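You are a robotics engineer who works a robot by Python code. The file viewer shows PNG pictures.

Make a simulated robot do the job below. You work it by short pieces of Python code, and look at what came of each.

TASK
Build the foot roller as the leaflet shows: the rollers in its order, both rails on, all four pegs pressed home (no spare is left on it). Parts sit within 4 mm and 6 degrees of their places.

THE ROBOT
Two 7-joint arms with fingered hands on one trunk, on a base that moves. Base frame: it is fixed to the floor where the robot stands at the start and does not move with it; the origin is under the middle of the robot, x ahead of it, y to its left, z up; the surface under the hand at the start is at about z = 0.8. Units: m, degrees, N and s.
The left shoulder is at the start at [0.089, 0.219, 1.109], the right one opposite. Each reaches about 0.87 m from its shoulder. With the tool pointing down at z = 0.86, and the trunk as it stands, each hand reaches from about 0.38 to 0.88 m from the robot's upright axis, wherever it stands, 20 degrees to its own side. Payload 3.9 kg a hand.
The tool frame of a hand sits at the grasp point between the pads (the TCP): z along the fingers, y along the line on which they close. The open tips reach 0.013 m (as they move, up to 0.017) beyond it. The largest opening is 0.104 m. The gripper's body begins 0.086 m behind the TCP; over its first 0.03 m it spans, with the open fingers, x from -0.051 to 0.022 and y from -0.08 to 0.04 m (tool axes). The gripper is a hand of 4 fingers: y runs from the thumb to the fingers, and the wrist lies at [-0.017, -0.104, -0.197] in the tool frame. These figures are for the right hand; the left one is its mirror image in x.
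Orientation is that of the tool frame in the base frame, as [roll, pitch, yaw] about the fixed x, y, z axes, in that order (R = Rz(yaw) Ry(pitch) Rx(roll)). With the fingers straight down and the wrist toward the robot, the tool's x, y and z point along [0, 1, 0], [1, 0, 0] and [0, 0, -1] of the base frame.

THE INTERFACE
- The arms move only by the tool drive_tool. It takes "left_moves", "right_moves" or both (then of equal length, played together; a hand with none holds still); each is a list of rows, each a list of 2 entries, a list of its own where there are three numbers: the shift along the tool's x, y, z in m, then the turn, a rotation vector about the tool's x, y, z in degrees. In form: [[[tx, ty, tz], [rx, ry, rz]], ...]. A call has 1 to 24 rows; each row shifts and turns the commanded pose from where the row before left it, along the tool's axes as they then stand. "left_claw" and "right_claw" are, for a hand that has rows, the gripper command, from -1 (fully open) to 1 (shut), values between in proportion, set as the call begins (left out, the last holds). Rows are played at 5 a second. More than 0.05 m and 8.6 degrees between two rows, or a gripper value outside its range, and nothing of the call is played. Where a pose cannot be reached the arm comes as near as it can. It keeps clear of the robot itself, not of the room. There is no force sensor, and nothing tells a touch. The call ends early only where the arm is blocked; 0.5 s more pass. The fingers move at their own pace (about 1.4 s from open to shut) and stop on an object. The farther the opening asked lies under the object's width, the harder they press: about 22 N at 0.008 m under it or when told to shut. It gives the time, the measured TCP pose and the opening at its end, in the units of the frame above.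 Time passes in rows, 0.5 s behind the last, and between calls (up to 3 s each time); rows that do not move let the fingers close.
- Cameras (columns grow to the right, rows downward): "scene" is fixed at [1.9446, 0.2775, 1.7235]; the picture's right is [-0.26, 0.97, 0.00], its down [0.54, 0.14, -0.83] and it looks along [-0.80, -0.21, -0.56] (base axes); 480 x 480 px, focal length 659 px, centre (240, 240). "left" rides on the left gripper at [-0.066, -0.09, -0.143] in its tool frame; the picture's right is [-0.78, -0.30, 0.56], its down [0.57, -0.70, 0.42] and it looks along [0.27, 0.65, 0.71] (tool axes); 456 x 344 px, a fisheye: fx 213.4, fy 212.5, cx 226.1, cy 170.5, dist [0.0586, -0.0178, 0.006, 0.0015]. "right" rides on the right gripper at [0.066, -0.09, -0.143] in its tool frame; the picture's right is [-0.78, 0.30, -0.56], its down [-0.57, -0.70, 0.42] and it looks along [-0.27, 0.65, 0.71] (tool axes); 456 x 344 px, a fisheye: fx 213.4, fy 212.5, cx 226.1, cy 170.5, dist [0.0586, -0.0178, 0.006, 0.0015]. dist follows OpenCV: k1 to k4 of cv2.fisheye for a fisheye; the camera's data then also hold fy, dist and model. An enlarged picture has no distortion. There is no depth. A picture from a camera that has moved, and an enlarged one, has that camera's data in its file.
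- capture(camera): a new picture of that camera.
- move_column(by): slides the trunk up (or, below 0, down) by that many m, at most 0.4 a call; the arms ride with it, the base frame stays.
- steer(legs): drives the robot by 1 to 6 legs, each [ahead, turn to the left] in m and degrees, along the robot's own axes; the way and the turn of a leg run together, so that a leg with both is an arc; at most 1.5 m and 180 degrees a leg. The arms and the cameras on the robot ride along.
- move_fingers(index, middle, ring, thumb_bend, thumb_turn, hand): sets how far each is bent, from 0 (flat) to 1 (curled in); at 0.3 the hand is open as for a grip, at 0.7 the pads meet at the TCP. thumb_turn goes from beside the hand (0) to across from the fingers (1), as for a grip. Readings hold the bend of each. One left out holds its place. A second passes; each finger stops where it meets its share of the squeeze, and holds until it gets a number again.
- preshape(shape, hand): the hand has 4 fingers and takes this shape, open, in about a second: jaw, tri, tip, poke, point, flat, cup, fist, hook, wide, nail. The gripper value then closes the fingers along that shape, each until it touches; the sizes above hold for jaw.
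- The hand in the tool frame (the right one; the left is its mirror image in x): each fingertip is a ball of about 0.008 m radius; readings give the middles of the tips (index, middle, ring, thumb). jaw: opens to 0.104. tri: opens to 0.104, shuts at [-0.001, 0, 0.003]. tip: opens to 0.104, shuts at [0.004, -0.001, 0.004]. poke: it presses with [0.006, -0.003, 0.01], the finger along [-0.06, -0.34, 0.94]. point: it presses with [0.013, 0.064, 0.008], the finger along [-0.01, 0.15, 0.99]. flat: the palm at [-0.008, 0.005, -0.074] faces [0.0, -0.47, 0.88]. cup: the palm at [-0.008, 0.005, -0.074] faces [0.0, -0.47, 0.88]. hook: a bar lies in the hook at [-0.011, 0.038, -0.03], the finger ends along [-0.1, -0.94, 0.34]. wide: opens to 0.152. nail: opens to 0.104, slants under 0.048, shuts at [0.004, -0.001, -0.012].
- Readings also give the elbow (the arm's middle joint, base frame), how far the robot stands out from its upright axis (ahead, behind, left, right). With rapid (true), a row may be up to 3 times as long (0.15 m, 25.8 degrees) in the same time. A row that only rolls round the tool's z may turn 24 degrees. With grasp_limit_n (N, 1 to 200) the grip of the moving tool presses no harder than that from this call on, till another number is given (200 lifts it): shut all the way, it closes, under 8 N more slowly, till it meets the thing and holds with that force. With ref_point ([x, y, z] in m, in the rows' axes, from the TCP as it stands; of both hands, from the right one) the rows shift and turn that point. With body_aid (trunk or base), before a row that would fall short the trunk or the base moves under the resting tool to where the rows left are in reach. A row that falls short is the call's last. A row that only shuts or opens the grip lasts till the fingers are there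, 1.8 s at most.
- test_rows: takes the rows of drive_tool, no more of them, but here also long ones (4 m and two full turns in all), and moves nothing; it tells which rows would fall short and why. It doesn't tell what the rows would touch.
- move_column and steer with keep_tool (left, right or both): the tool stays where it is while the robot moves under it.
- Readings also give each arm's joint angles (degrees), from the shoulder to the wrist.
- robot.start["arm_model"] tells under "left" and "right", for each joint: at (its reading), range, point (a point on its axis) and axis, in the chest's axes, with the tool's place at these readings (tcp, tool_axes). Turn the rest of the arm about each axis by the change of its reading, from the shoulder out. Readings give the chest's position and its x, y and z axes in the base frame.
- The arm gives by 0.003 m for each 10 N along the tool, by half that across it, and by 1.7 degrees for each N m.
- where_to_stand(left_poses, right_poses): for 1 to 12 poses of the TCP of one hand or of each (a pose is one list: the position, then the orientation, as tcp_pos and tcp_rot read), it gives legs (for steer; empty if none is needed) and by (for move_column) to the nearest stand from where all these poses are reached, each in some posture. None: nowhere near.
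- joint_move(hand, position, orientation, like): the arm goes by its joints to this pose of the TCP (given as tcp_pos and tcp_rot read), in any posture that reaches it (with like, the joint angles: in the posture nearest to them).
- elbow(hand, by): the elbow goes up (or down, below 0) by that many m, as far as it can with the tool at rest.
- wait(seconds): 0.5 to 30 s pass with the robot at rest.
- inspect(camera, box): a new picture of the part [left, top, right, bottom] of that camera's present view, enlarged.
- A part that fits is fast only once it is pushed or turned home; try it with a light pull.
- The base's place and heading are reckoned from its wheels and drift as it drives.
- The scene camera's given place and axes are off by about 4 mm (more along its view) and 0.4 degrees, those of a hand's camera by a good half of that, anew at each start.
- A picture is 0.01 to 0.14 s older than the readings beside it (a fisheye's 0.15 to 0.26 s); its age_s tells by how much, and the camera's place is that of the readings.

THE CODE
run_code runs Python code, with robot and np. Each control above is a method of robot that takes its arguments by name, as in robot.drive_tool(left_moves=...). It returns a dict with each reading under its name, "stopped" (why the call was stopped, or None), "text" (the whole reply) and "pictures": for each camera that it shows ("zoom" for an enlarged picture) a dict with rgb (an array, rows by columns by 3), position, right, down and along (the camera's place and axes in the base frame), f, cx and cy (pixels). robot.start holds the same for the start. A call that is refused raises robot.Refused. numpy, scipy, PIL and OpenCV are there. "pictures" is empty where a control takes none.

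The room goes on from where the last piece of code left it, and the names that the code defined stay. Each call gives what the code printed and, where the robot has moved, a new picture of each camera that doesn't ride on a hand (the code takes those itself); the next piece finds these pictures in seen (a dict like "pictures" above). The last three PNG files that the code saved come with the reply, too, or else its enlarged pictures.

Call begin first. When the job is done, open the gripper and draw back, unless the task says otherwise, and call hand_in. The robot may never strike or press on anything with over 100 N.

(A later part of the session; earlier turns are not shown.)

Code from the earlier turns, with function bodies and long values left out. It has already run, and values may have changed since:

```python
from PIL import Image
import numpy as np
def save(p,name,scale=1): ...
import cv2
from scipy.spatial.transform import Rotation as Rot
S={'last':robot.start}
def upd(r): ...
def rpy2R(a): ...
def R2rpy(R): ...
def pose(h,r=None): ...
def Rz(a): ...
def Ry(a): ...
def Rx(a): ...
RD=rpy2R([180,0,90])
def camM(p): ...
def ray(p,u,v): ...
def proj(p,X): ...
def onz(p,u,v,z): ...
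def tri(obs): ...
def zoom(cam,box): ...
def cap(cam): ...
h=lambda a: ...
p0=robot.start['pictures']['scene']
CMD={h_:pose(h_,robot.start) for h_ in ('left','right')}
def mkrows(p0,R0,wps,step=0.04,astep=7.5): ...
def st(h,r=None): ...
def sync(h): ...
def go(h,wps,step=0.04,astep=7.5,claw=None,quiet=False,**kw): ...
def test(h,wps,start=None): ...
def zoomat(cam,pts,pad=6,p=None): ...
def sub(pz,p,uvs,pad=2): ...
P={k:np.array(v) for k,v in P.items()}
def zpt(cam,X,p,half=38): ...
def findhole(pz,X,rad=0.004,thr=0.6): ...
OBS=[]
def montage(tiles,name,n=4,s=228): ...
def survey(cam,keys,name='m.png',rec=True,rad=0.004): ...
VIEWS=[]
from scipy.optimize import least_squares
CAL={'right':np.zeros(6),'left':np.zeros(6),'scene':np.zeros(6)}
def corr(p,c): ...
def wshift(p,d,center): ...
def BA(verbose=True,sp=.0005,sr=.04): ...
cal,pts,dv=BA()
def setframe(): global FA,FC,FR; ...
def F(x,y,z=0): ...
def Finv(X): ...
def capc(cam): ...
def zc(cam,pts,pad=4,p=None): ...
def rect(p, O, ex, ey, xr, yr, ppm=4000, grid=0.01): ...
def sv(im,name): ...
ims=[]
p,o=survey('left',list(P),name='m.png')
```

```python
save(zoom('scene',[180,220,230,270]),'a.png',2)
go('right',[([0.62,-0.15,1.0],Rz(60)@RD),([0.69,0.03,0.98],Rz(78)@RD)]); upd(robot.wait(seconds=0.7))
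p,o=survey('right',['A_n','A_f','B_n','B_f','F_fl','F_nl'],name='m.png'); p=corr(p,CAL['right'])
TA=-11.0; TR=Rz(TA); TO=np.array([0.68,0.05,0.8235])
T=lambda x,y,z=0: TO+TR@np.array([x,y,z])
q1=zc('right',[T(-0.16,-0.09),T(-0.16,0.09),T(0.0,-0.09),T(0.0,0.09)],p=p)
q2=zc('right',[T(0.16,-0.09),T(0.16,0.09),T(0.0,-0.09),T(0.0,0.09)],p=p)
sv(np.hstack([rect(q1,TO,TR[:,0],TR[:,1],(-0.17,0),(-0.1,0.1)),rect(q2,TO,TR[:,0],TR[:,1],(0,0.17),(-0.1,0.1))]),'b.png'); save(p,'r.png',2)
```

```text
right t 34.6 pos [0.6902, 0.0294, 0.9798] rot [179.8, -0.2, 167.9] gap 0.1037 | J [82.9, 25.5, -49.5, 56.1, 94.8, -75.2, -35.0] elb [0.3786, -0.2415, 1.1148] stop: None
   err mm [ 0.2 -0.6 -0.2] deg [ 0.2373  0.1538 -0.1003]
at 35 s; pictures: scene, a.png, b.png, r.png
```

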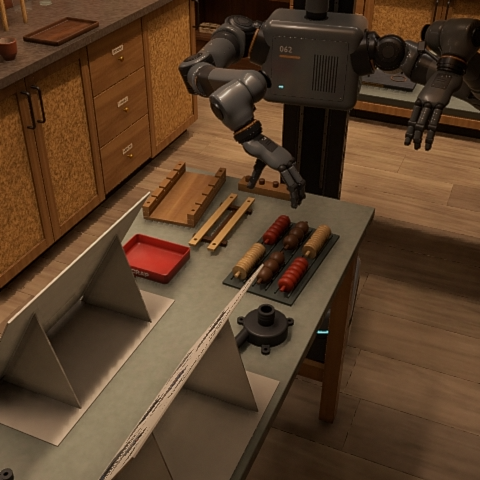

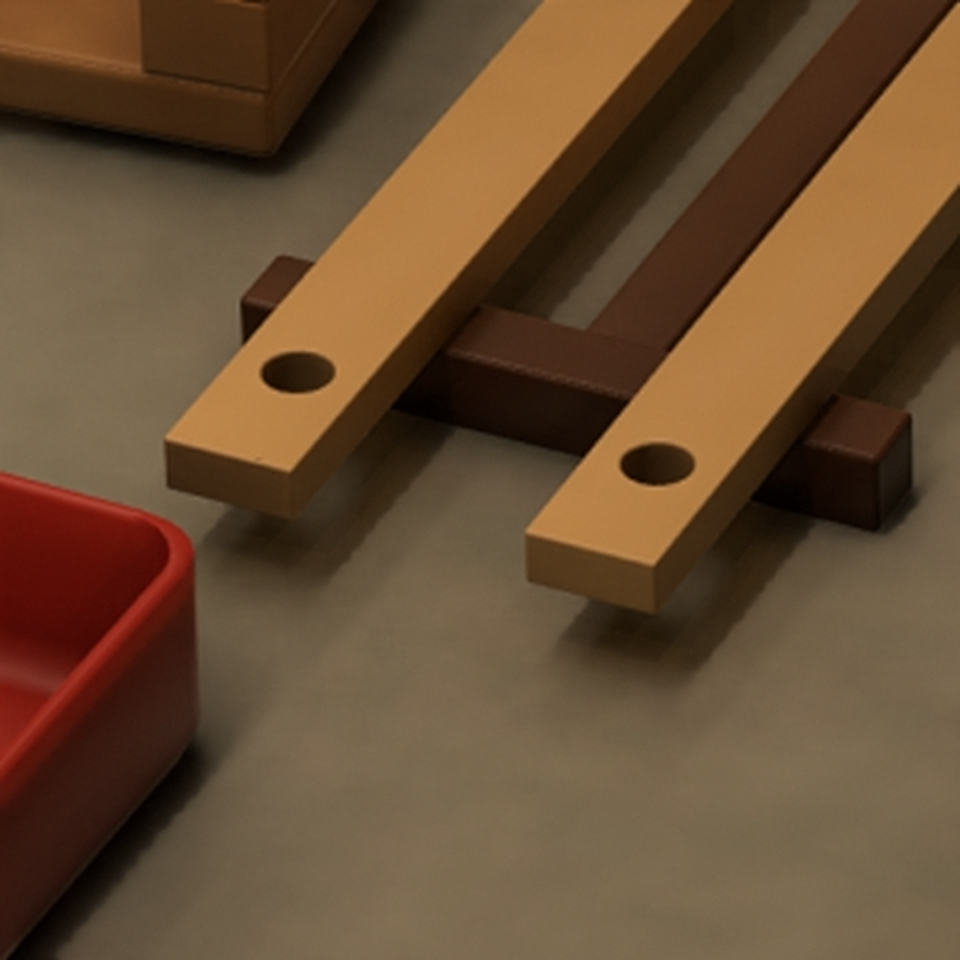

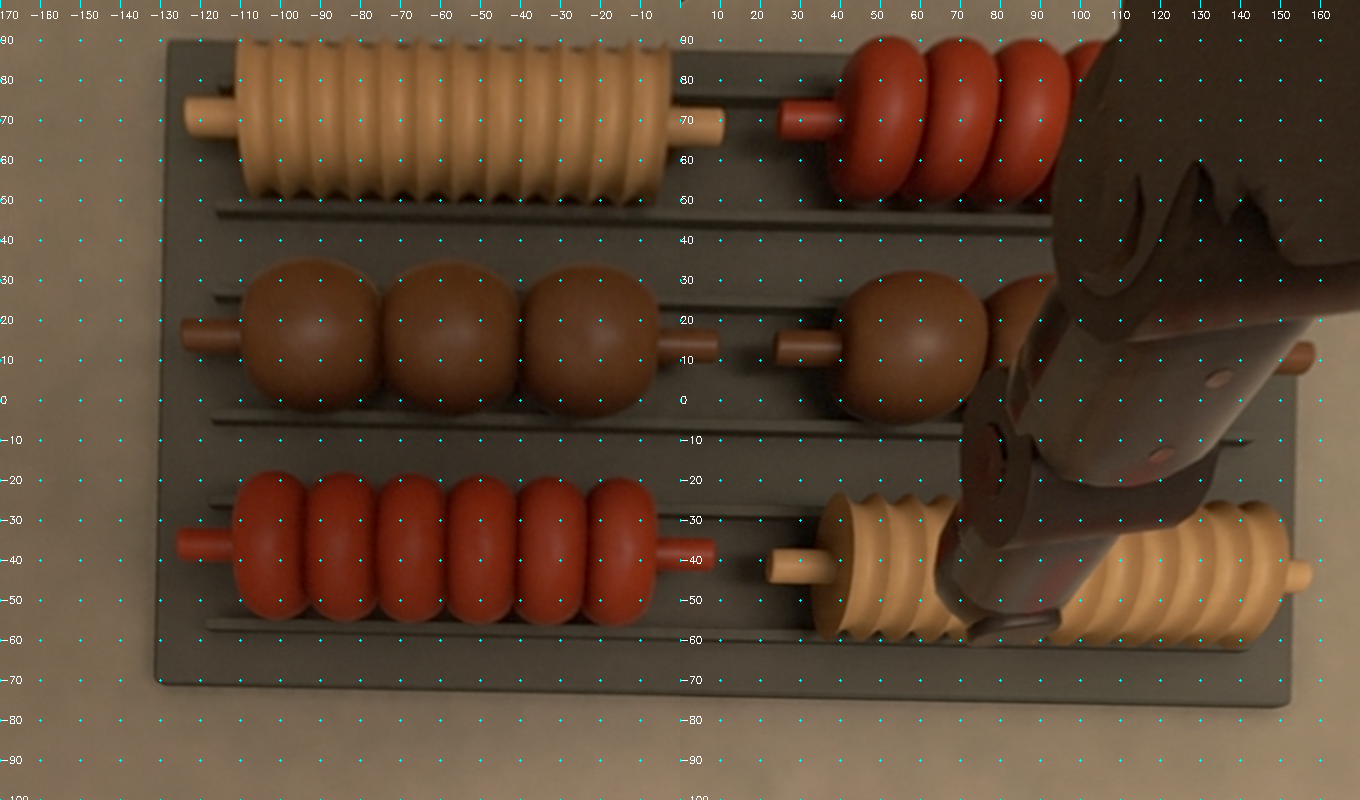

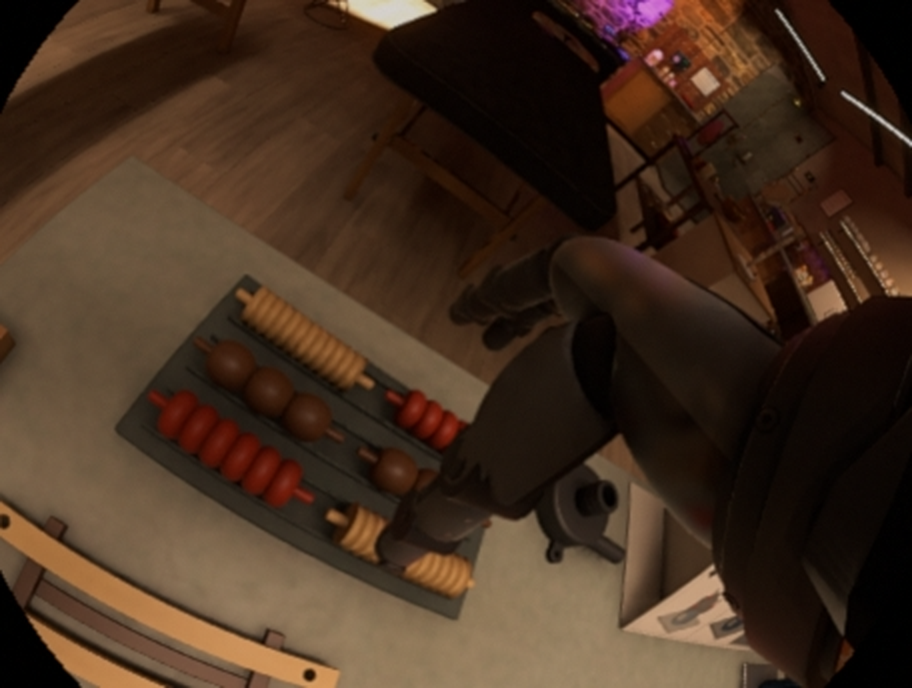

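```python
qa1,qa2=q1,q2
go('right',[([0.66,-0.06,0.98],Rz(40)@RD)]); upd(robot.wait(seconds=0.7))
p=capc('right')
q1=zc('right',[T(-0.14,-0.07),T(-0.14,0.09),T(0.02,-0.07),T(0.02,0.09)],p=p)
q2=zc('right',[T(0.17,-0.07),T(0.17,0.09),T(0.0,-0.07),T(0.0,0.09)],p=p)
qb1,qb2=q1,q2
sv(np.hstack([rect(q1,TO,TR[:,0],TR[:,1],(-0.17,0.017),(-0.1,0.1)),rect(q2,TO,TR[:,0],TR[:,1],(0.017,0.17),(-0.1,0.1))]),'b.png'); save(p,'r.png',2)
print(qa1['position'],qb1['position'])
```

```text
right t 36.9 pos [0.6618, -0.0597, 0.9817] rot [179.7, -0.1, 129.5] gap 0.1037 | J [71.5, 50.3, -52.7, 95.5, 74.4, -67.7, 18.7] elb [0.3379, -0.37, 1.0898] stop: None
   err mm [1.8 0.3 1.7] deg [ 0.2687 -0.1667 -0.5003]
[ 0.6077 -0.0488  1.1246] [ 0.547  -0.0724  1.1273]
at 38 s; pictures: scene, b.png, r.png
```

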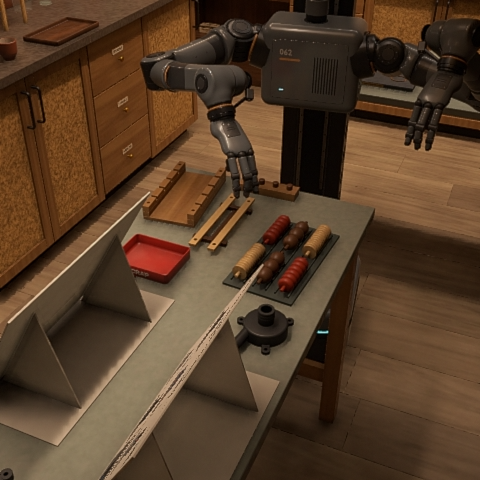

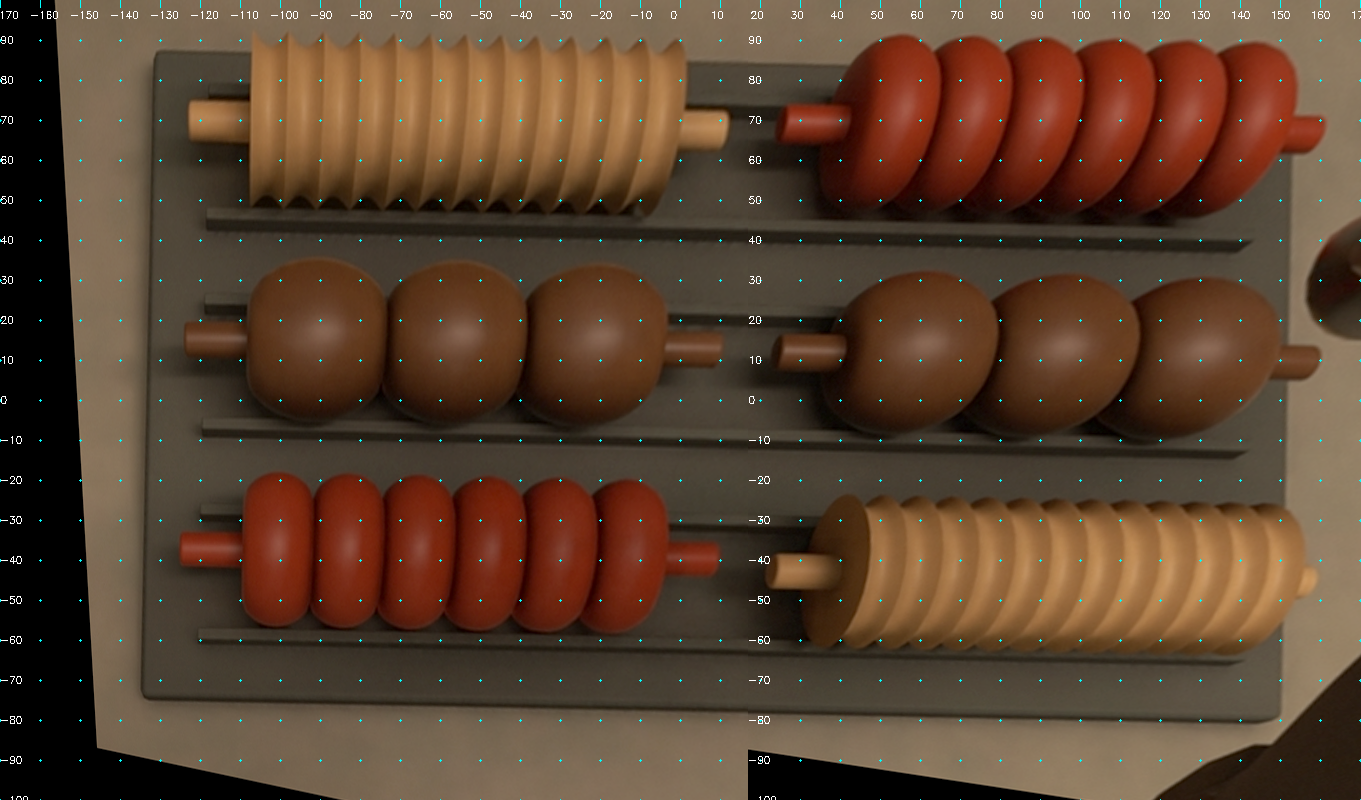

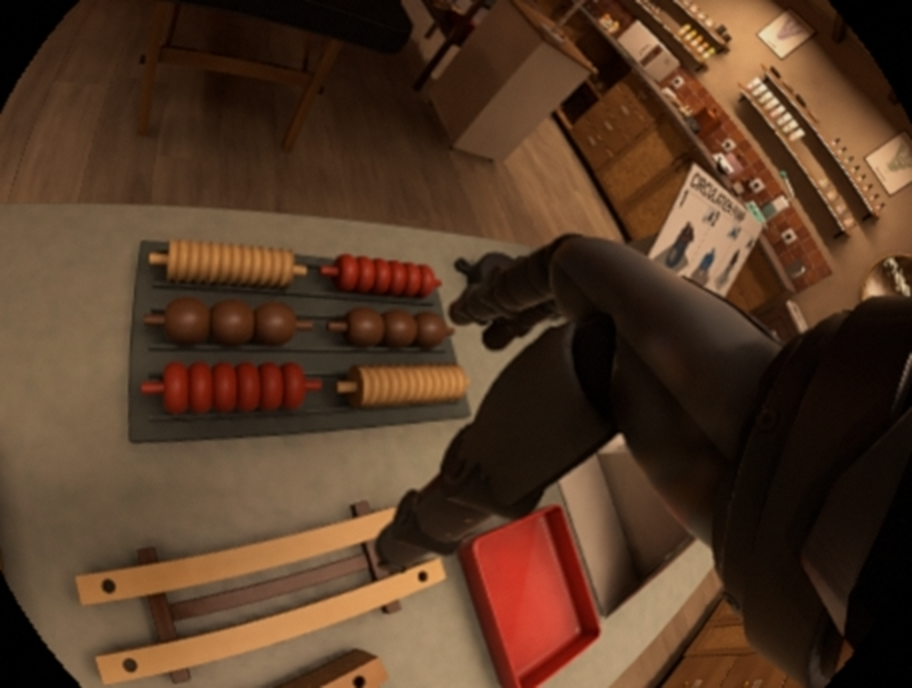

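```python
go('right',[([0.66,-0.05,0.98],Rz(100)@RD)])
def claw(h,c,n=1,**kw):
    r=upd(robot.drive_tool(**{h+'_moves':[[[0,0,0],[0,0,0]]]*n,h+'_claw':c},**kw)); hs(h); return r
def hs(h):
    r=S['last']; print('gap',r[h+'_finger_gap'],r[h+'_shape'],'bend',r[h+'_bend'],'tips',r[h+'_fingertips'],r['stopped'] or '')
def sideview(h='right'):
    p_,R_=pose(h); q=zoom('scene',np.round(np.concatenate([proj(p0,p_+[0,0,0.04])[0]-45,proj(p0,p_+[0,0,0.04])[0]+45])))
    return rect(q,p_,R_[:,1],-R_[:,2],(-0.07,0.09),(-0.03,0.11),ppm=3000)
ims=[]
claw('right',0.2); ims.append(sideview())
upd(robot.preshape(shape='tri',hand='right')); hs('right'); claw('right',0.2); ims.append(sideview())
upd(robot.preshape(shape='tip',hand='right')); hs('right'); claw('right',0.6); ims.append(sideview())
upd(robot.preshape(shape='nail',hand='right')); hs('right'); claw('right',0.6); ims.append(sideview())
sv(np.vstack([np.hstack(ims[:2]),np.hstack(ims[2:])]),'a.png')
```

```text
right t 39.7 pos [0.6608, -0.0493, 0.9808] rot [-179.9, -0.2, -170.1] gap 0.1037 | J [80.8, 31.9, -44.3, 56.0, 103.8, -91.6, -58.7] elb [0.3757, -0.2754, 1.1055] stop: None
   err mm [0.8 0.7 0.8] deg [-0.1331  0.1797 -0.0998]
gap 0.0416 jaw bend [0.54, 0.54, 0.54, 0.54, 1.0] tips [[0.0094, 0.0274, 0.0036], [-0.0113, 0.028, 0.0043], [-0.0324, 0.0293, 0.0017], [-0.0003, -0.0294, 0.0031]] 
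gap 0.1011 tri bend [0.32, 0.31, 0.93, 0.3, 0.98] tips [[0.0124, 0.0584, 0.0026], [-0.0107, 0.0583, 0.0045], [-0.0303, -0.0056, -0.0504], [0.0004, -0.0583, 0.0019]] 
gap 0.0425 tri bend [0.54, 0.54, 0.95, 0.53, 1.0] tips [[0.0092, 0.0293, 0.0041], [-0.0117, 0.0286, 0.0046], [-0.0296, -0.0066, -0.0539], [0.0001, -0.0292, 0.0024]] 
gap 0.0996 tip bend [0.31, 0.91, 0.95, 0.3, 0.98] tips [[0.0114, 0.0579, 0.0034], [-0.0105, -0.0035, -0.0434], [-0.0296, -0.0066, -0.0539], [0.0002, -0.0587, 0.0016]] 
gap 0.0222 tip bend [0.65, 0.93, 0.95, 0.61, 1.0] tips [[0.0073, 0.016, 0.003], [-0.0107, -0.0033, -0.046], [-0.0298, -0.0069, -0.0554], [0.0003, -0.0183, 0.0024]] 
gap 0.0964 nail bend [0.31, 0.93, 0.95, 0.35, 0.98] tips [[0.0121, 0.0571, 0.0023], [-0.0111, -0.0043, -0.0456], [-0.0305, -0.0064, -0.0533], [-0.0004, -0.0588, 0.0011]] 
gap 0.0217 nail bend [0.72, 0.93, 0.95, 0.5, 1.0] tips [[0.0087, 0.017, -0.0124], [-0.0111, -0.0043, -0.0456], [-0.0305, -0.0064, -0.0533], [-0.0001, -0.0189, -0.0131]]
at 51 s; pictures: scene, a.png
```

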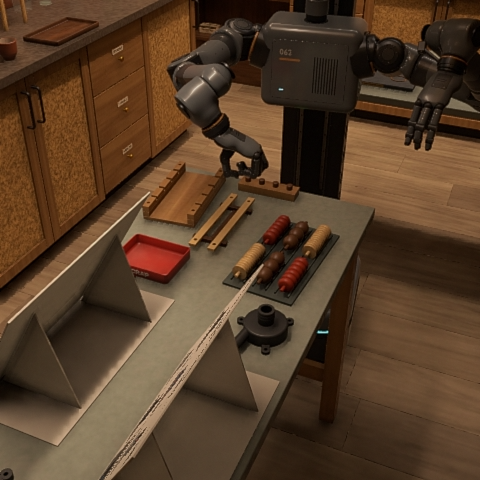

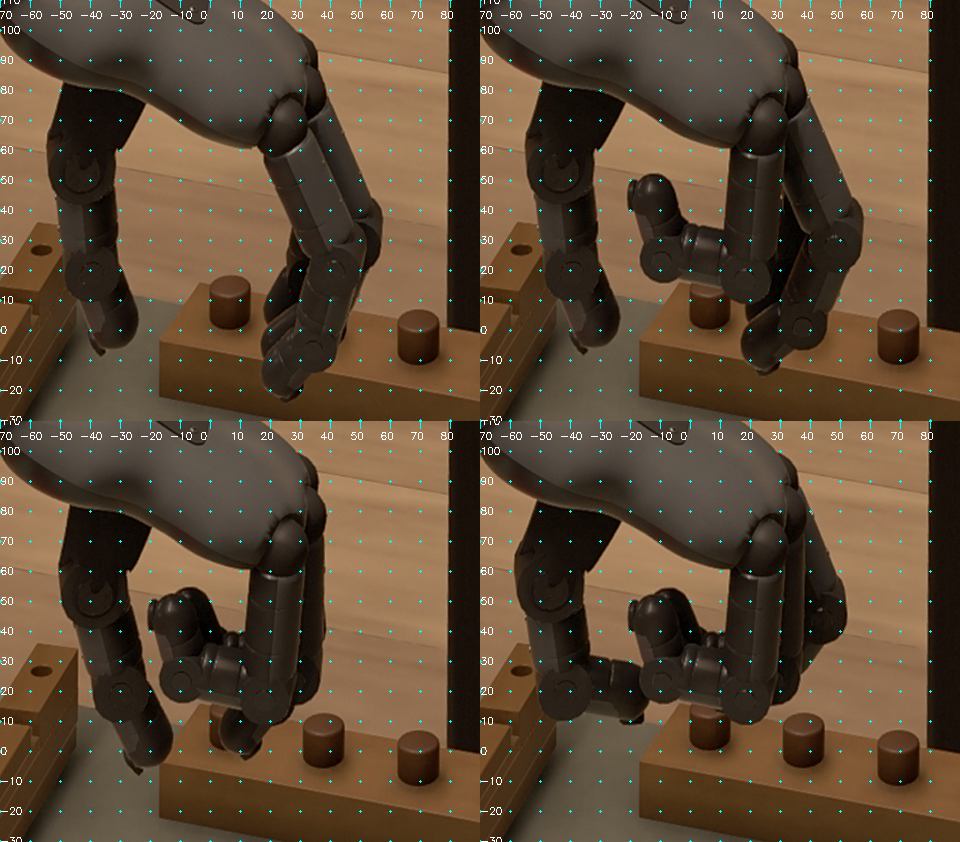

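```python
upd(robot.preshape(shape='tri',hand='right')); hs('right')
go('right',[([0.62,0.0,1.0],Rz(78)@RD)])
cal,pts,dv=BA(); CAL['right']=cal['right'].copy(); CAL['left']=cal['left'].copy()
for k in pts: P[k]=pts[k].copy()
setframe()
def zsc(X,half=40):
    u,v=proj(corr(p0,CAL['scene']),X)[0]; l,t=int(round(u-half)),int(round(v-half))
    return zoom('scene',[l,t,l+2*half,t+2*half])
SO=[];tiles=[]
for k in P:
    q=zsc(P[k],20); 
    # coarse search about the prediction
    best=None
    for dx in (-0.012,-0.006,0,0.006,0.012):
        for dy in (-0.006,0,0.006):
            b=findhole(q,P[k]+[dx,dy,0],0.0045)
            if b and (best is None or b[0]>best[0]): best=b
    im=np.ascontiguousarray(q['rgb']).copy()
    if best: 
        SO.append((k,{a:b for a,b in q.items() if a!='rgb'},best[1],best[2])); cv2.ellipse(im,((best[1],best[2]),best[4],best[5]),(0,255,0),1)
    tiles.append(im)
montage(tiles,'m.png')
def rs(c): return np.concatenate([(proj(corr(m,c),P[k])[0]-[u,v])/m['f']/0.00015 for k,m,u,v in SO]+[c/np.array([.004,.004,.008,.4,.4,.4])])
s=least_squares(rs,np.zeros(6),x_scale=[.004]*3+[.4]*3); print(s.x,s.fun); CAL['scene']=s.x
```

```text
gap 0.0909 tri bend [0.33, 0.34, 0.95, 0.38, 0.98] tips [[0.012, 0.0572, 0.003], [-0.0118, 0.0538, 0.0043], [-0.0305, -0.0064, -0.0533], [-0.0006, -0.0575, 0.0011]] 
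right t 53.1 pos [0.6199, -0.0006, 1.0019] rot [-179.9, -0.2, 168.0] gap 0.1005 | J [75.9, 41.6, -48.1, 85.5, 96.7, -75.5, -21.4] elb [0.3592, -0.3283, 1.0974] stop: None
   err mm [-0.1 -0.6  1.9] deg [-0.0562  0.2164  0.0002]
cal {'right': array([ 0.0025,  0.0034, -0.004 ,  0.0472, -0.3298,  0.0314]), 'left': array([-0.0002, -0.0032, -0.0023, -0.0222,  0.0282, -0.3748])} sd [0.0005 0.0004 0.0006 0.0581 0.0472 0.0729 0.0015 0.002  0.0013 0.1514 0.1726 0.1928]
A_f [ 0.6975 -0.1605  0.8221]
A_n [ 0.4848 -0.13    0.822 ]
B_f [ 0.7047 -0.1112  0.822 ]
B_n [ 0.4919 -0.0806  0.822 ]
F_fl [ 0.6099 -0.1949  0.846 ]
F_fr [ 0.6049 -0.3162  0.8459]
F_nl [ 0.3951 -0.1861  0.8462]
F_nr [ 0.39   -0.3074  0.8461]
sd pts [0.0006 0.0005 0.0008]
dv rms [0.4904 0.4702 0.4062 0.0171 0.0177 0.0308]
rms 0.3868123900793247
[ 0.0028 -0.0041  0.0083 -0.2616 -0.0205 -0.4847] [-0.184  -0.2287 -0.2823  0.1917 -0.1027 -0.0871 -0.011   0.2493  0.0251  0.2672  0.2669 -0.6157  0.2521  0.4702  0.0338 -0.232   0.7075 -1.0224  1.0361
 -0.654  -0.0513 -1.2117]
at 53 s; pictures: scene, m.png
```

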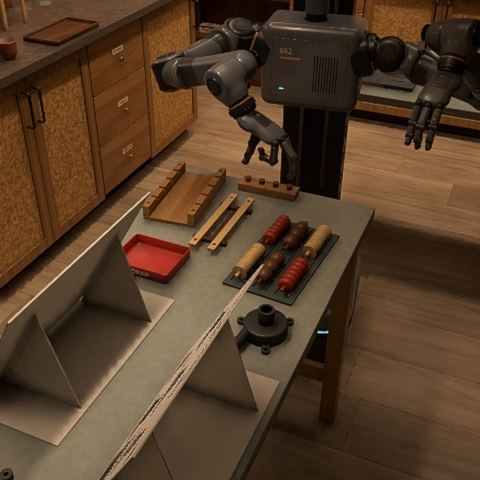

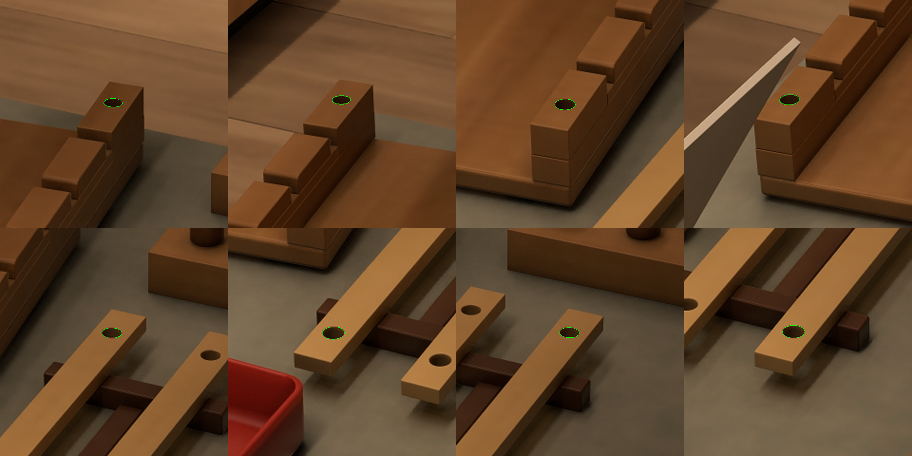

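```python
pSc=corr(p0,CAL['scene'])
def zs(pts,pad=4): return corr(zoomat('scene',pts,pad=pad,p=pSc),CAL['scene'])
EZ=np.array([0,0,1.])
q=zs([F(0.127,-0.08,-0.05),F(0.127,0.08,0.01)])
a=rect(q,F(0.1265,0,0),FR[:,1],EZ,(-0.085,0.085),(-0.055,0.015),ppm=6000)
q=zs([F(-0.13,0.069,-0.05),F(0.13,0.069,0.01)])
pr=capc('right')
sv(a,'a.png')
# roller axle ends
def fromrect(q,O,ex,ey,x,y):
    u,v=proj(q,O+ex*x+ey*y)[0]; return (q,u,v)
q1=zs([T(0.009,-0.07,-0.02),T(0.009,0.1,0.02)]); q2=zs([T(0.158,-0.07,-0.02),T(0.158,0.1,0.02)])
sv(np.vstack([rect(q1,T(0.0095,0),TR[:,1],EZ,(-0.08,0.1),(-0.03,0.03),ppm=6000),rect(q2,T(0.158,0),TR[:,1],EZ,(-0.08,0.1),(-0.03,0.03),ppm=6000)]),'b.png')
q1=zc('right',[T(-0.14,-0.07),T(-0.14,0.09),T(0.02,-0.07),T(0.02,0.09)],p=pr)
sv(rect(q1,TO,TR[:,0],TR[:,1],(-0.15,0.03),(-0.08,0.1),ppm=5000),'c.png'); print(q1['position'])
```

```text
[ 0.5389 -0.08    1.1483]
at 53 s; pictures: a.png, b.png, c.png
```

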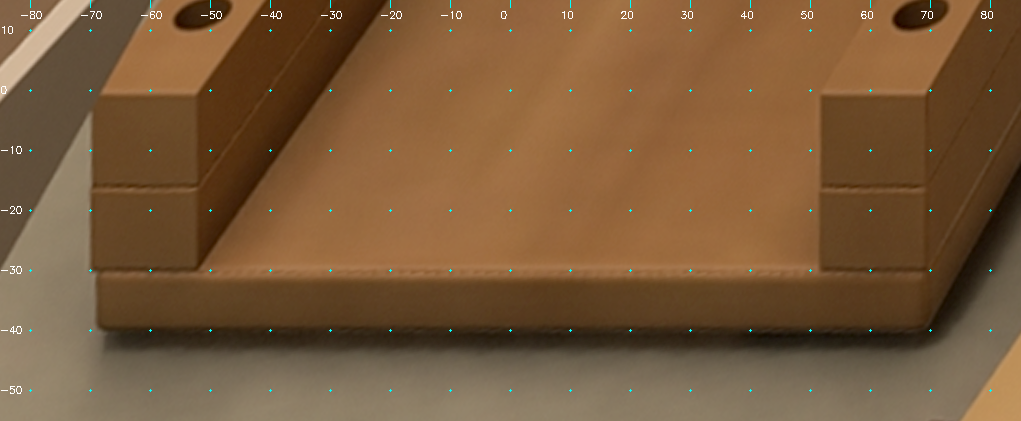

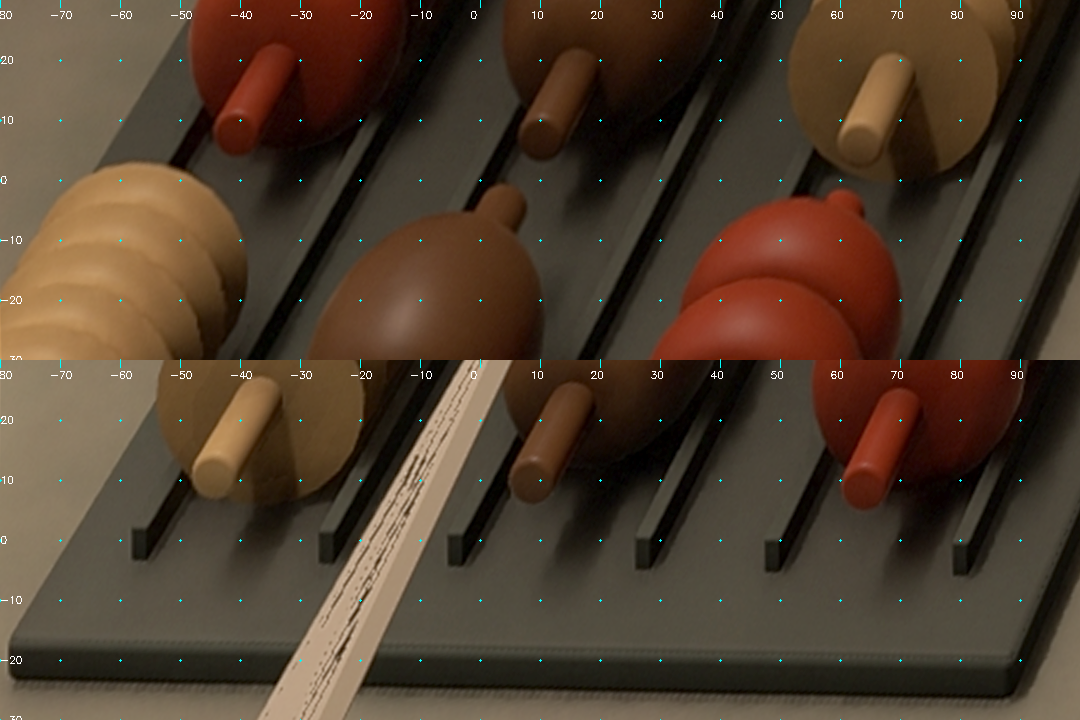

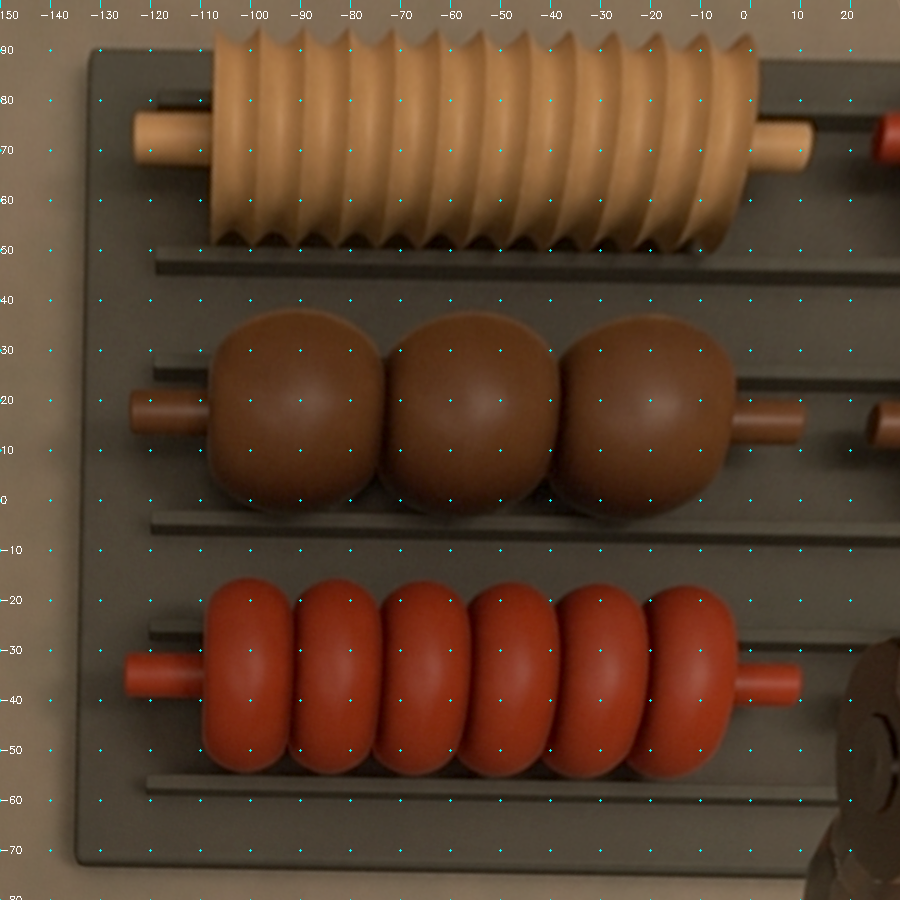

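```python
qc1=q1; qs1=zs([T(0.009,-0.07,-0.02),T(0.009,0.1,0.02)])
ex,ey=TR[:,0],TR[:,1]
D={'red':[[(-125.2,-36.2),(-124.8,-37.3),(-124.6,-35)],[(8.0,-38.5),(8.5,-39.7),(9.0,-37)],(-41,7.7)],
   'dark':[[(-124,16.1),(-123.8,15.2),(-123.8,17.7)],[(9,13.8),(9.5,12.8),(9.6,15.6)],(10.1,7)],
   'light':[[(-123.3,70.8),(-122.6,69.7),(-123,72.4)],[(10.4,68.5),(11,67.5),(11.2,70.8)],(63.2,6)]}
for k,(n,f,s_) in D.items():
    o=[fromrect(q,TO,ex,ey,x/1e3,y/1e3) for q,(x,y) in zip((qa1,qb1,qc1),f)]+[fromrect(qs1,T(0.0095,0),ey,EZ,s_[0]/1e3,s_[1]/1e3)]
    X,e=tri(o); print(k,X,e)
    N=np.mean([onz(*fromrect(q,TO,ex,ey,x/1e3,y/1e3),0.8295) for q,(x,y) in zip((qa1,qb1,qc1),n)],0)
    Fa=np.mean([onz(*fromrect(q,TO,ex,ey,x/1e3,y/1e3),0.8295) for q,(x,y) in zip((qa1,qb1,qc1),f)],0)
    d=Fa-N; print('  centre',(N+Fa)/2,'len',np.linalg.norm(d),'ang',np.degrees(np.arctan2(d[1],d[0])))
qs2=zs([T(0.158,-0.07,-0.02),T(0.158,0.1,0.02)])
print(tri([fromrect(qb2,TO,ex,ey,0.1583,-0.0452),fromrect(qa2,TO,ex,ey,0.1565,-0.044),fromrect(qs2,T(0.158,0),ey,EZ,-0.0443,0.0107)]))
print(onz(*fromrect(qb2,TO,ex,ey,0.0232,-0.0428),0.8295),onz(*fromrect(qa2,TO,ex,ey,0.0232,-0.0415),0.8295))
```

```text
red [0.6788 0.0087 0.8297] [0.0008, 0.0011, 0.0014, 0.0013]
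  centre [0.6148 0.0227 0.8295] len 0.130799970469779 ang -11.959328767000834
dark [0.6894 0.059  0.8297] [0.0006, 0.001, 0.0016, 0.0013]
  centre [0.6255 0.0731 0.8295] len 0.13066976780544093 ang -11.974632702203484
light [0.701  0.1113 0.83  ] [0.0004, 0.001, 0.0018, 0.0013]
  centre [0.6369 0.1256 0.8295] len 0.13125445522158422 ang -11.870340996720222
(array([ 0.821 , -0.0248,  0.8297]), [0.0008, 0.0012, 0.0004])
[0.6917 0.0021 0.8295] [0.6931 0.0038 0.8295]
at 53 s; pictures: 216_zoom.png, 217_zoom.png
```

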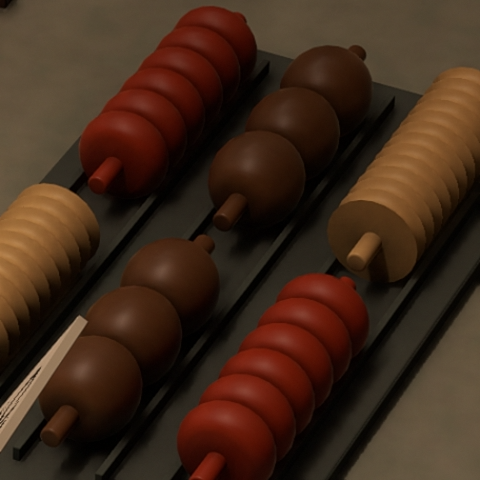

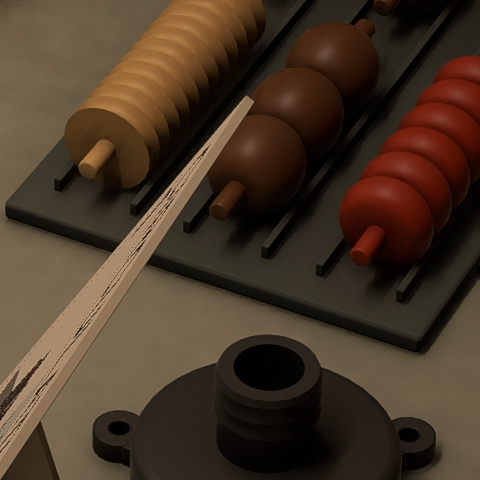

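```python
ROL={'red':np.array([0.6148,0.0227,0.8297]),'dark':np.array([0.6255,0.0731,0.8297]),'l1':np.array([0.6369,0.1256,0.8297]),'l2':np.array([0.7567,-0.011,0.8297])}
RA=-11.95
G0=np.array([-0.0005,0,0.0035])
def tcp_for(X,R,g): return np.array(X)-R@g
Rg=Rz(RA+90)@Ry(-15)@RD
for k in ROL:
    t=tcp_for(ROL[k]+[0,0,0.0025],Rg,G0); test('right',[(t+[0,0,0.06],Rg),(t,Rg)])
for xs,th in ((0.0245,0),(-0.0245,-20),(0.0735,20),(-0.0735,-20)):
    Rp=Rz(FA)@Ry(th)@RD; t=tcp_for(F(xs,0,-0.009),Rp,G0); print(xs,th); test('right',[(t+[0,0,0.08],Rp),(t,Rp)])
t=tcp_for(ROL['red']+[0,0,0.0025],Rg,G0)
go('right',(t+[0,0,0.05],Rg),claw=0.2); upd(robot.wait(seconds=0.5)); hs('right')
p=capc('right'); save(p,'r.png',2)
```

```text
every row is in reach
right fingertips at the last pose, as now bent (base frame): [[0.615, 0.081, 0.849], [0.638, 0.077, 0.848], [0.64, -0.005, 0.887], [0.603, -0.034, 0.82]]
every row is in reach
right fingertips at the last pose, as now bent (base frame): [[0.626, 0.131, 0.849], [0.649, 0.128, 0.848], [0.651, 0.046, 0.887], [0.614, 0.016, 0.82]]
every row is in reach
right fingertips at the last pose, as now bent (base frame): [[0.637, 0.184, 0.849], [0.66, 0.18, 0.848], [0.662, 0.098, 0.887], [0.625, 0.069, 0.82]]
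right hand would fall short: row 1, 2 (row 1: the arm is stretched; short by 0.016 m and 1.0 degrees; no clear posture reaches the last pose from here; it does with the base 0.1 m ahead and 0.0 to the left; it does with the tool turned by [-6.0, -28.0, -8.0] degrees about the base axes; with body_aid the robot looks for a place from which the rows are in reach)
right fingertips at the last pose, as now bent (base frame): [[0.757, 0.047, 0.849], [0.78, 0.044, 0.848], [0.782, -0.038, 0.887], [0.745, -0.068, 0.82]]
0.0245 0
every row is in reach
right fingertips at the last pose, as now bent (base frame): [[0.585, -0.242, 0.838], [0.585, -0.265, 0.837], [0.517, -0.281, 0.895], [0.465, -0.249, 0.84]]
-0.0245 -20
right hand would fall short: row 1, 2 (row 1: the arm would meet the robot's body; short by 0.023 m and 6.0 degrees; another posture of the arm reaches the last pose; with body_aid the robot looks for a place from which the rows are in reach)
right fingertips at the last pose, as now bent (base frame): [[0.532, -0.24, 0.858], [0.532, -0.263, 0.858], [0.449, -0.278, 0.889], [0.419, -0.247, 0.82]]
0.0735 20
every row is in reach
right fingertips at the last pose, as now bent (base frame): [[0.63, -0.244, 0.818], [0.63, -0.267, 0.817], [0.586, -0.284, 0.894], [0.519, -0.251, 0.861]]
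-0.0735 -20
right hand would fall short: row 1, 2 (row 1: the arm would meet the robot's body; short by 0.088 m and 22.0 degrees; another posture of the arm reaches the last pose; with body_aid the robot looks for a place from which the rows are in reach)
right fingertips at the last pose, as now bent (base frame): [[0.483, -0.238, 0.858], [0.483, -0.261, 0.858], [0.4, -0.277, 0.89], [0.37, -0.245, 0.82]]
right t 54.2 pos [0.6177, 0.0189, 0.8864] rot [164.8, -0.3, 168.1] gap 0.0482 | J [58.2, 41.7, -47.5, 91.8, 94.6, -55.3, -30.4] elb [0.3277, -0.3533, 1.0132] stop: None
   err mm [ 3.5767 -3.0173  0.8193] deg [0.2577 0.2522 0.0495]
gap 0.0399 tri bend [0.54, 0.55, 0.95, 0.55, 1.0] tips [[0.0093, 0.0283, 0.0038], [-0.0107, 0.0287, 0.0042], [-0.0305, -0.0064, -0.0533], [0.0004, -0.0287, 0.0032]]
at 55 s; pictures: scene, r.png
```

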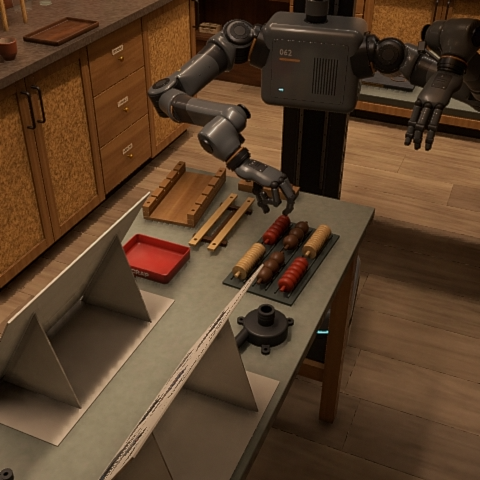

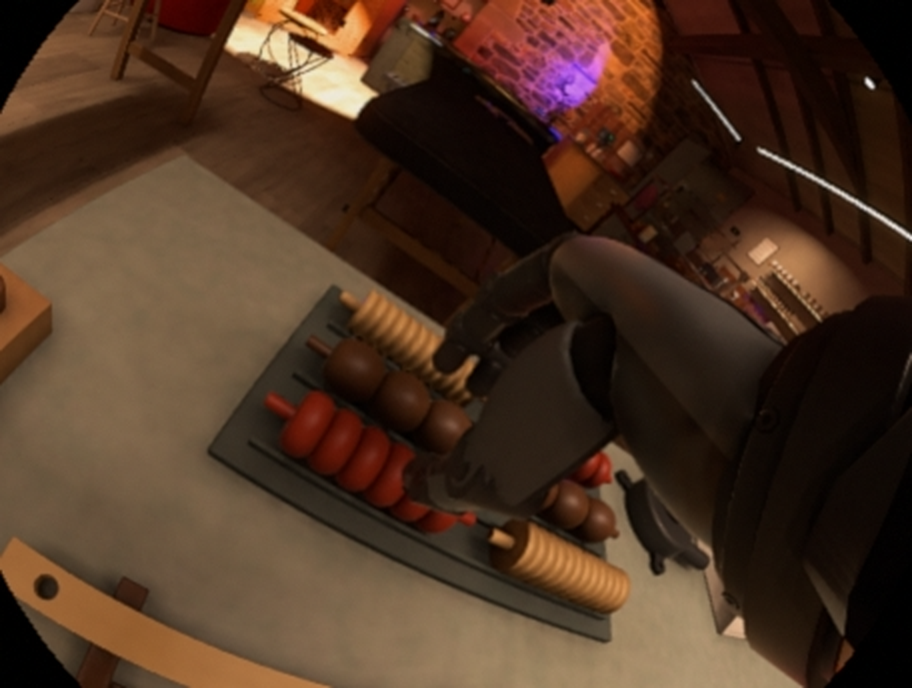

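```python
def err(h='right'):
    pm,Rm=pose(h); return np.round((pm-CMD[h][0])*1000,1), np.round(Rot.from_matrix(Rm@CMD[h][1].T).as_rotvec(degrees=True),2)
for i in range(4):
    r=upd(robot.wait(seconds=0.5)); print(r['time'],*err(),r['chest position'],r['robot x, y, heading'],r['right_joint angles'])
for i in range(4):
    go('right',(CMD['right'][0]+[0,0,0.002*(-1)**i],None),quiet=True); r=S['last']; print(r['time'],*err(),r['chest position'],r['robot x, y, heading'],r['right_joint angles'])
```

```text
55.4 [ 3.1 -2.7  1.1] [0.16 0.27 0.05] [0.0, -0.0003, 1.0958] [0.0011, 0.0012, 0.3] [58.2, 41.7, -47.5, 91.8, 94.6, -55.3, -30.4]
55.9 [ 3.2 -2.7  1.1] [0.16 0.27 0.05] [0.0, -0.0003, 1.0958] [0.0011, 0.0012, 0.3] [58.2, 41.7, -47.5, 91.8, 94.6, -55.3, -30.4]
56.4 [ 3.1 -2.7  1.1] [0.16 0.27 0.05] [0.0, -0.0003, 1.0958] [0.0011, 0.0012, 0.3] [58.2, 41.7, -47.5, 91.8, 94.6, -55.3, -30.4]
56.9 [ 3.2 -2.7  1.1] [0.16 0.27 0.05] [0.0, -0.0003, 1.0958] [0.0011, 0.0012, 0.3] [58.2, 41.7, -47.5, 91.8, 94.6, -55.3, -30.4]
57.3 [ 0.1 -0.7  0.8] [0.16 0.27 0.05] [0.0, -0.0003, 1.0958] [0.0011, 0.0012, 0.3] [58.3, 41.8, -47.5, 92.2, 94.5, -55.4, -30.0]
57.8 [ 2.4 -1.1  1.4] [0.16 0.27 0.05] [0.0, -0.0003, 1.0958] [0.0011, 0.0012, 0.3] [58.2, 41.7, -47.6, 92.1, 94.5, -55.2, -30.1]
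58.3 [2.5 0.1 1.4] [0.16 0.27 0.05] [0.0, -0.0003, 1.0958] [0.0011, 0.0012, 0.3] [58.3, 41.6, -47.5, 92.1, 94.4, -55.3, -29.9]
58.9 [ 1.8 -0.3  1.4] [0.16 0.27 0.05] [0.0, -0.0003, 1.0958] [0.0011, 0.0012, 0.3] [58.1, 41.7, -47.5, 92.1, 94.4, -55.2, -30.1]
at 59 s; pictures: scene
```

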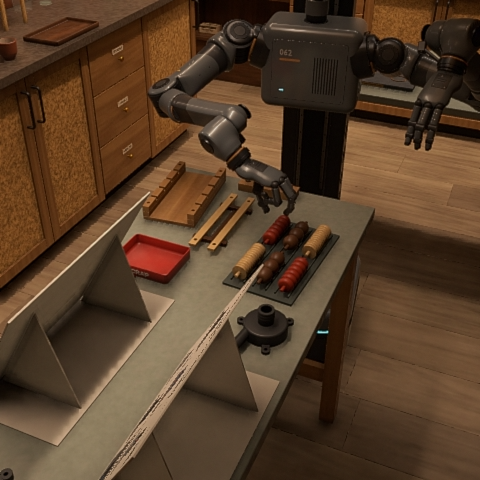

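```python
CAMP={'right':np.array([0.066,-0.09,-0.143]),'left':np.array([-0.066,-0.09,-0.143])}
RAD={k:0.0045 for k in P}
def locate(h,keys=None,verbose=True,name=None):
    p=capc(h); tp,tR=pose(h); obs=[];tiles=[]
    for k in (keys or LM):
        u,v=proj(p,P[k])[0]
        if not(8<u<448 and 8<v<336) or np.hypot(u-226,v-170)>245: continue
        q=corr(zpt(h,P[k],p),CAL[h]); b=findhole(q,P[k],RAD[k])
        if b and abs(b[3]/RAD[k]-1)<0.12:
            X=onz(q,b[1],b[2],P[k][2])
            if np.linalg.norm(X-P[k])<0.005: obs.append((k,q,b[1],b[2]))
    def res(d):
        r=[]
        for k,q,u,v in obs:
            o,dd=ray(wshift(q,d,tp),u,v); w=P[k]-o; r+=list(np.cross(dd,w)/np.linalg.norm(w)/0.0004)
        return np.array(r+list(d/np.array([.0007]*3+[.05]*3)))
    s=least_squares(res,np.zeros(6),x_scale=[.001]*3+[.05]*3,loss='soft_l1',f_scale=2); d=s.x
    Rr=Rot.from_rotvec(d[3:],degrees=True).as_matrix()
    if verbose: print('locate',[o[0] for o in obs],'d',np.round(d*np.array([1000]*3+[1]*3),2),'maxres',np.round(np.abs(s.fun[:-6]).max(),1) if obs else None)
    L={'p':tp+d[:3],'R':Rr@tR,'d':d,'c':tp,'cap':wshift(p,d,tp),'h':h,'n':len(obs)}
    return L
def zL(L,pts,pad=4): return wshift(zc(L['h'],pts,pad=pad,p=L['cap']),L['d'],L['c'])
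LM=list(P)
L=locate('right'); print((L['p']-CMD['right'][0])*1000)
RR=Rz(RA)
def rolview(L,C,Rm,xr=(-0.08,0.08),yr=(-0.03,0.03),ppm=6000):
    q=zL(L,[C+Rm@[x,y,0] for x in xr for y in yr]); return rect(q,C,Rm[:,0],Rm[:,1],xr,yr,ppm=ppm)
sv(rolview(L,ROL['red'],RR,yr=(-0.03,0.08)),'a.png')
```

```text
locate ['B_n'] d [-2.45  0.19  0.23 -0.    0.01 -0.01] maxres 0.2
[-0.6768 -0.1301  1.6533]
at 59 s; pictures: a.png
```

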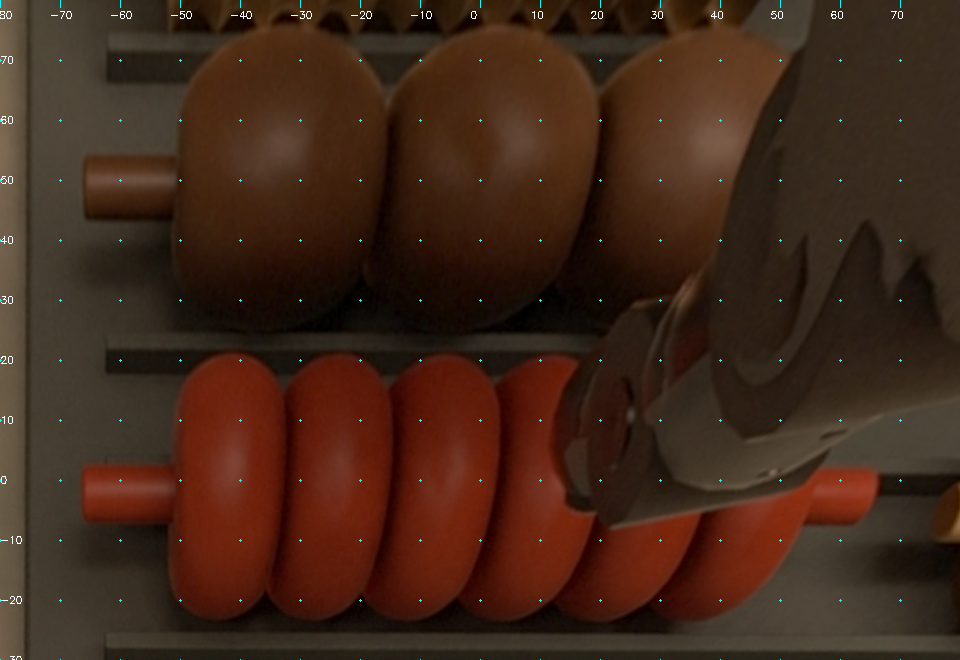

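```python
seenv=set()
for cam,k,m,u,v,vi in OBS:
    if vi in seenv or cam!='right': continue
    seenv.add(vi); tp,tR=VIEWS[vi][1]
    print(vi,(tR.T@(np.array(m['position'])-tp))*1000, (tR.T@camM(m))[:,2], np.round(dv[vi][:3]*1000,2))
for i in range(3):
    r=robot.capture(camera='right'); m=r['pictures']['right']; print(m['position'], r.get('right_tcp_pos'), list(r.keys()) if i==0 else '')
tp,tR=pose('right'); print((tR.T@(np.array(m['position'])-tp))*1000)
```

```text
0 [  67.6073  -90.2342 -143.3117] [-0.2667  0.6479  0.7136] [0.01 0.83 0.16]
1 [  66.166   -90.8587 -143.4972] [-0.2646  0.6493  0.713 ] [ 0.24 -0.21 -0.71]
2 [  67.0822  -90.8017 -143.6839] [-0.2632  0.6481  0.7147] [ 0.11 -0.5  -0.12]
3 [  68.5585  -89.8708 -142.5571] [-0.265   0.6483  0.7138] [0.15 0.15 0.18]
4 [  66.2807  -90.6076 -143.1743] [-0.2644  0.6496  0.7129] [-0.23 -0.01  0.2 ]
5 [  67.8632  -90.5171 -142.2687] [-0.2635  0.6489  0.7138] [ 0.42 -0.81  0.41]
6 [  64.791   -90.2176 -143.2581] [-0.2655  0.6474  0.7144] [-0.31  0.72 -0.49]
7 [  67.3878  -91.4723 -141.6126] [-0.2639  0.6492  0.7134] [ 0.79 -0.56  0.08]
8 [  67.3725  -89.9522 -145.2959] [-0.2641  0.6477  0.7146] [ 0.43 -0.27 -0.41]
9 [  66.1291  -93.1194 -143.3689] [-0.267   0.6496  0.7119] [-0.92  0.43 -0.25]
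10 [  66.4645  -89.4341 -142.4729] [-0.2638  0.6505  0.7122] [-1.03  0.34  0.94]
[ 0.5255 -0.0873  1.003 ] None ['stopped', 'text', 'taken', 'pictures']
[ 0.5255 -0.0873  1.003 ] None 
[ 0.5255 -0.0873  1.003 ] None 
[  66.608   -90.7496 -144.2749]
at 59 s; pictures: none, as the robot has not moved
```

```python
Ms=[];seenv=set()
for cam,k,m,u,v,vi in OBS:
    if vi in seenv or cam!='right': continue
    seenv.add(vi); Ms.append(VIEWS[vi][1][1].T@camM(m))
MR=Rot.from_matrix(np.array(Ms)).mean().as_matrix(); print(MR.T)
MOUNT={'right':(np.array([0.0664,-0.0904,-0.1432]),MR)}
ML=np.diag([-1,1,1.])@MR@np.diag([-1,1,1.]); MOUNT['left']=(np.array([-0.0664,-0.0904,-0.1432]),ML); print(ML.T)
def cam2tcp(pc,h):
    # pc: corrected camera
    c=CAL[h]; M=camM(pc)@Rot.from_rotvec(c[3:6],degrees=True).as_matrix().T; pos=np.array(pc['position'])-M@c[:3]
    R=M@MOUNT[h][1].T; return pos-R@MOUNT[h][0],R
def tcp2cam(pc,h,tp,tR):
    q=dict(pc); q['position']=tp+tR@MOUNT[h][0]; q['right'],q['down'],q['along']=(tR@MOUNT[h][1]).T; return corr(q,CAL[h])
_loc=locate
def locate(h,keys=None,verbose=True):
    L=_loc(h,keys,verbose); L['p'],L['R']=cam2tcp(L['cap'],h); L['e']=L['p']-CMD[h][0]
    if verbose: print('   vision-cmd',np.round(L['e']*1000,1),np.round(Rot.from_matrix(L['R']@CMD[h][1].T).as_rotvec(degrees=True),2),' reading-cmd',*err(h))
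    return L
ims=[]
for i,dd in enumerate([[0,-0.02,0.01],[0,0,0.003],[-0.003,0,0],[0.003,0.02,-0.013]]):
    go('right',(CMD['right'][0]+dd,None),quiet=True); upd(robot.wait(seconds=0.5))
    L=locate('right'); ims.append(rolview(L,ROL['red'],RR,xr=(-0.08,0.08),yr=(-0.015,0.015)))
sv(np.vstack(ims),'a.png')
```

```text
[[-0.7757  0.2963 -0.5572]
 [-0.5729 -0.7009  0.4248]
 [-0.2647  0.6488  0.7135]]
[[-0.7757 -0.2963  0.5572]
 [ 0.5729 -0.7009  0.4248]
 [ 0.2647  0.6488  0.7135]]
locate ['B_n'] d [-0.52 -1.5  -0.09 -0.01  0.    0.01] maxres 0.2
   vision-cmd [-0.2 -2.4  1.4] [-0.06  0.37 -0.1 ]  reading-cmd [ 1.6 -1.3  0.2] [0.16 0.27 0.05]
locate ['B_n'] d [-1.59  0.43  0.25  0.    0.01 -0.01] maxres 0.2
   vision-cmd [-0.4 -1.5  0. ] [0.04 0.25 0.01]  reading-cmd [ 0.1 -1.   1.5] [0.16 0.27 0.05]
locate ['B_n'] d [-1.8  -0.22  0.14 -0.    0.01 -0.01] maxres 0.2
   vision-cmd [-0.5 -1.4  0. ] [-0.02  0.13  0.04]  reading-cmd [ 2.1 -0.3  1. ] [0.16 0.27 0.05]
locate ['B_n'] d [-0.58 -1.15  0.04 -0.01  0.    0.01] maxres 0.1
   vision-cmd [ 0.2 -1.6  2.2] [-0.01  0.3   0.01]  reading-cmd [ 1.9 -1.2  0.7] [0.06 0.29 0.05]
at 63 s; pictures: scene, a.png
```

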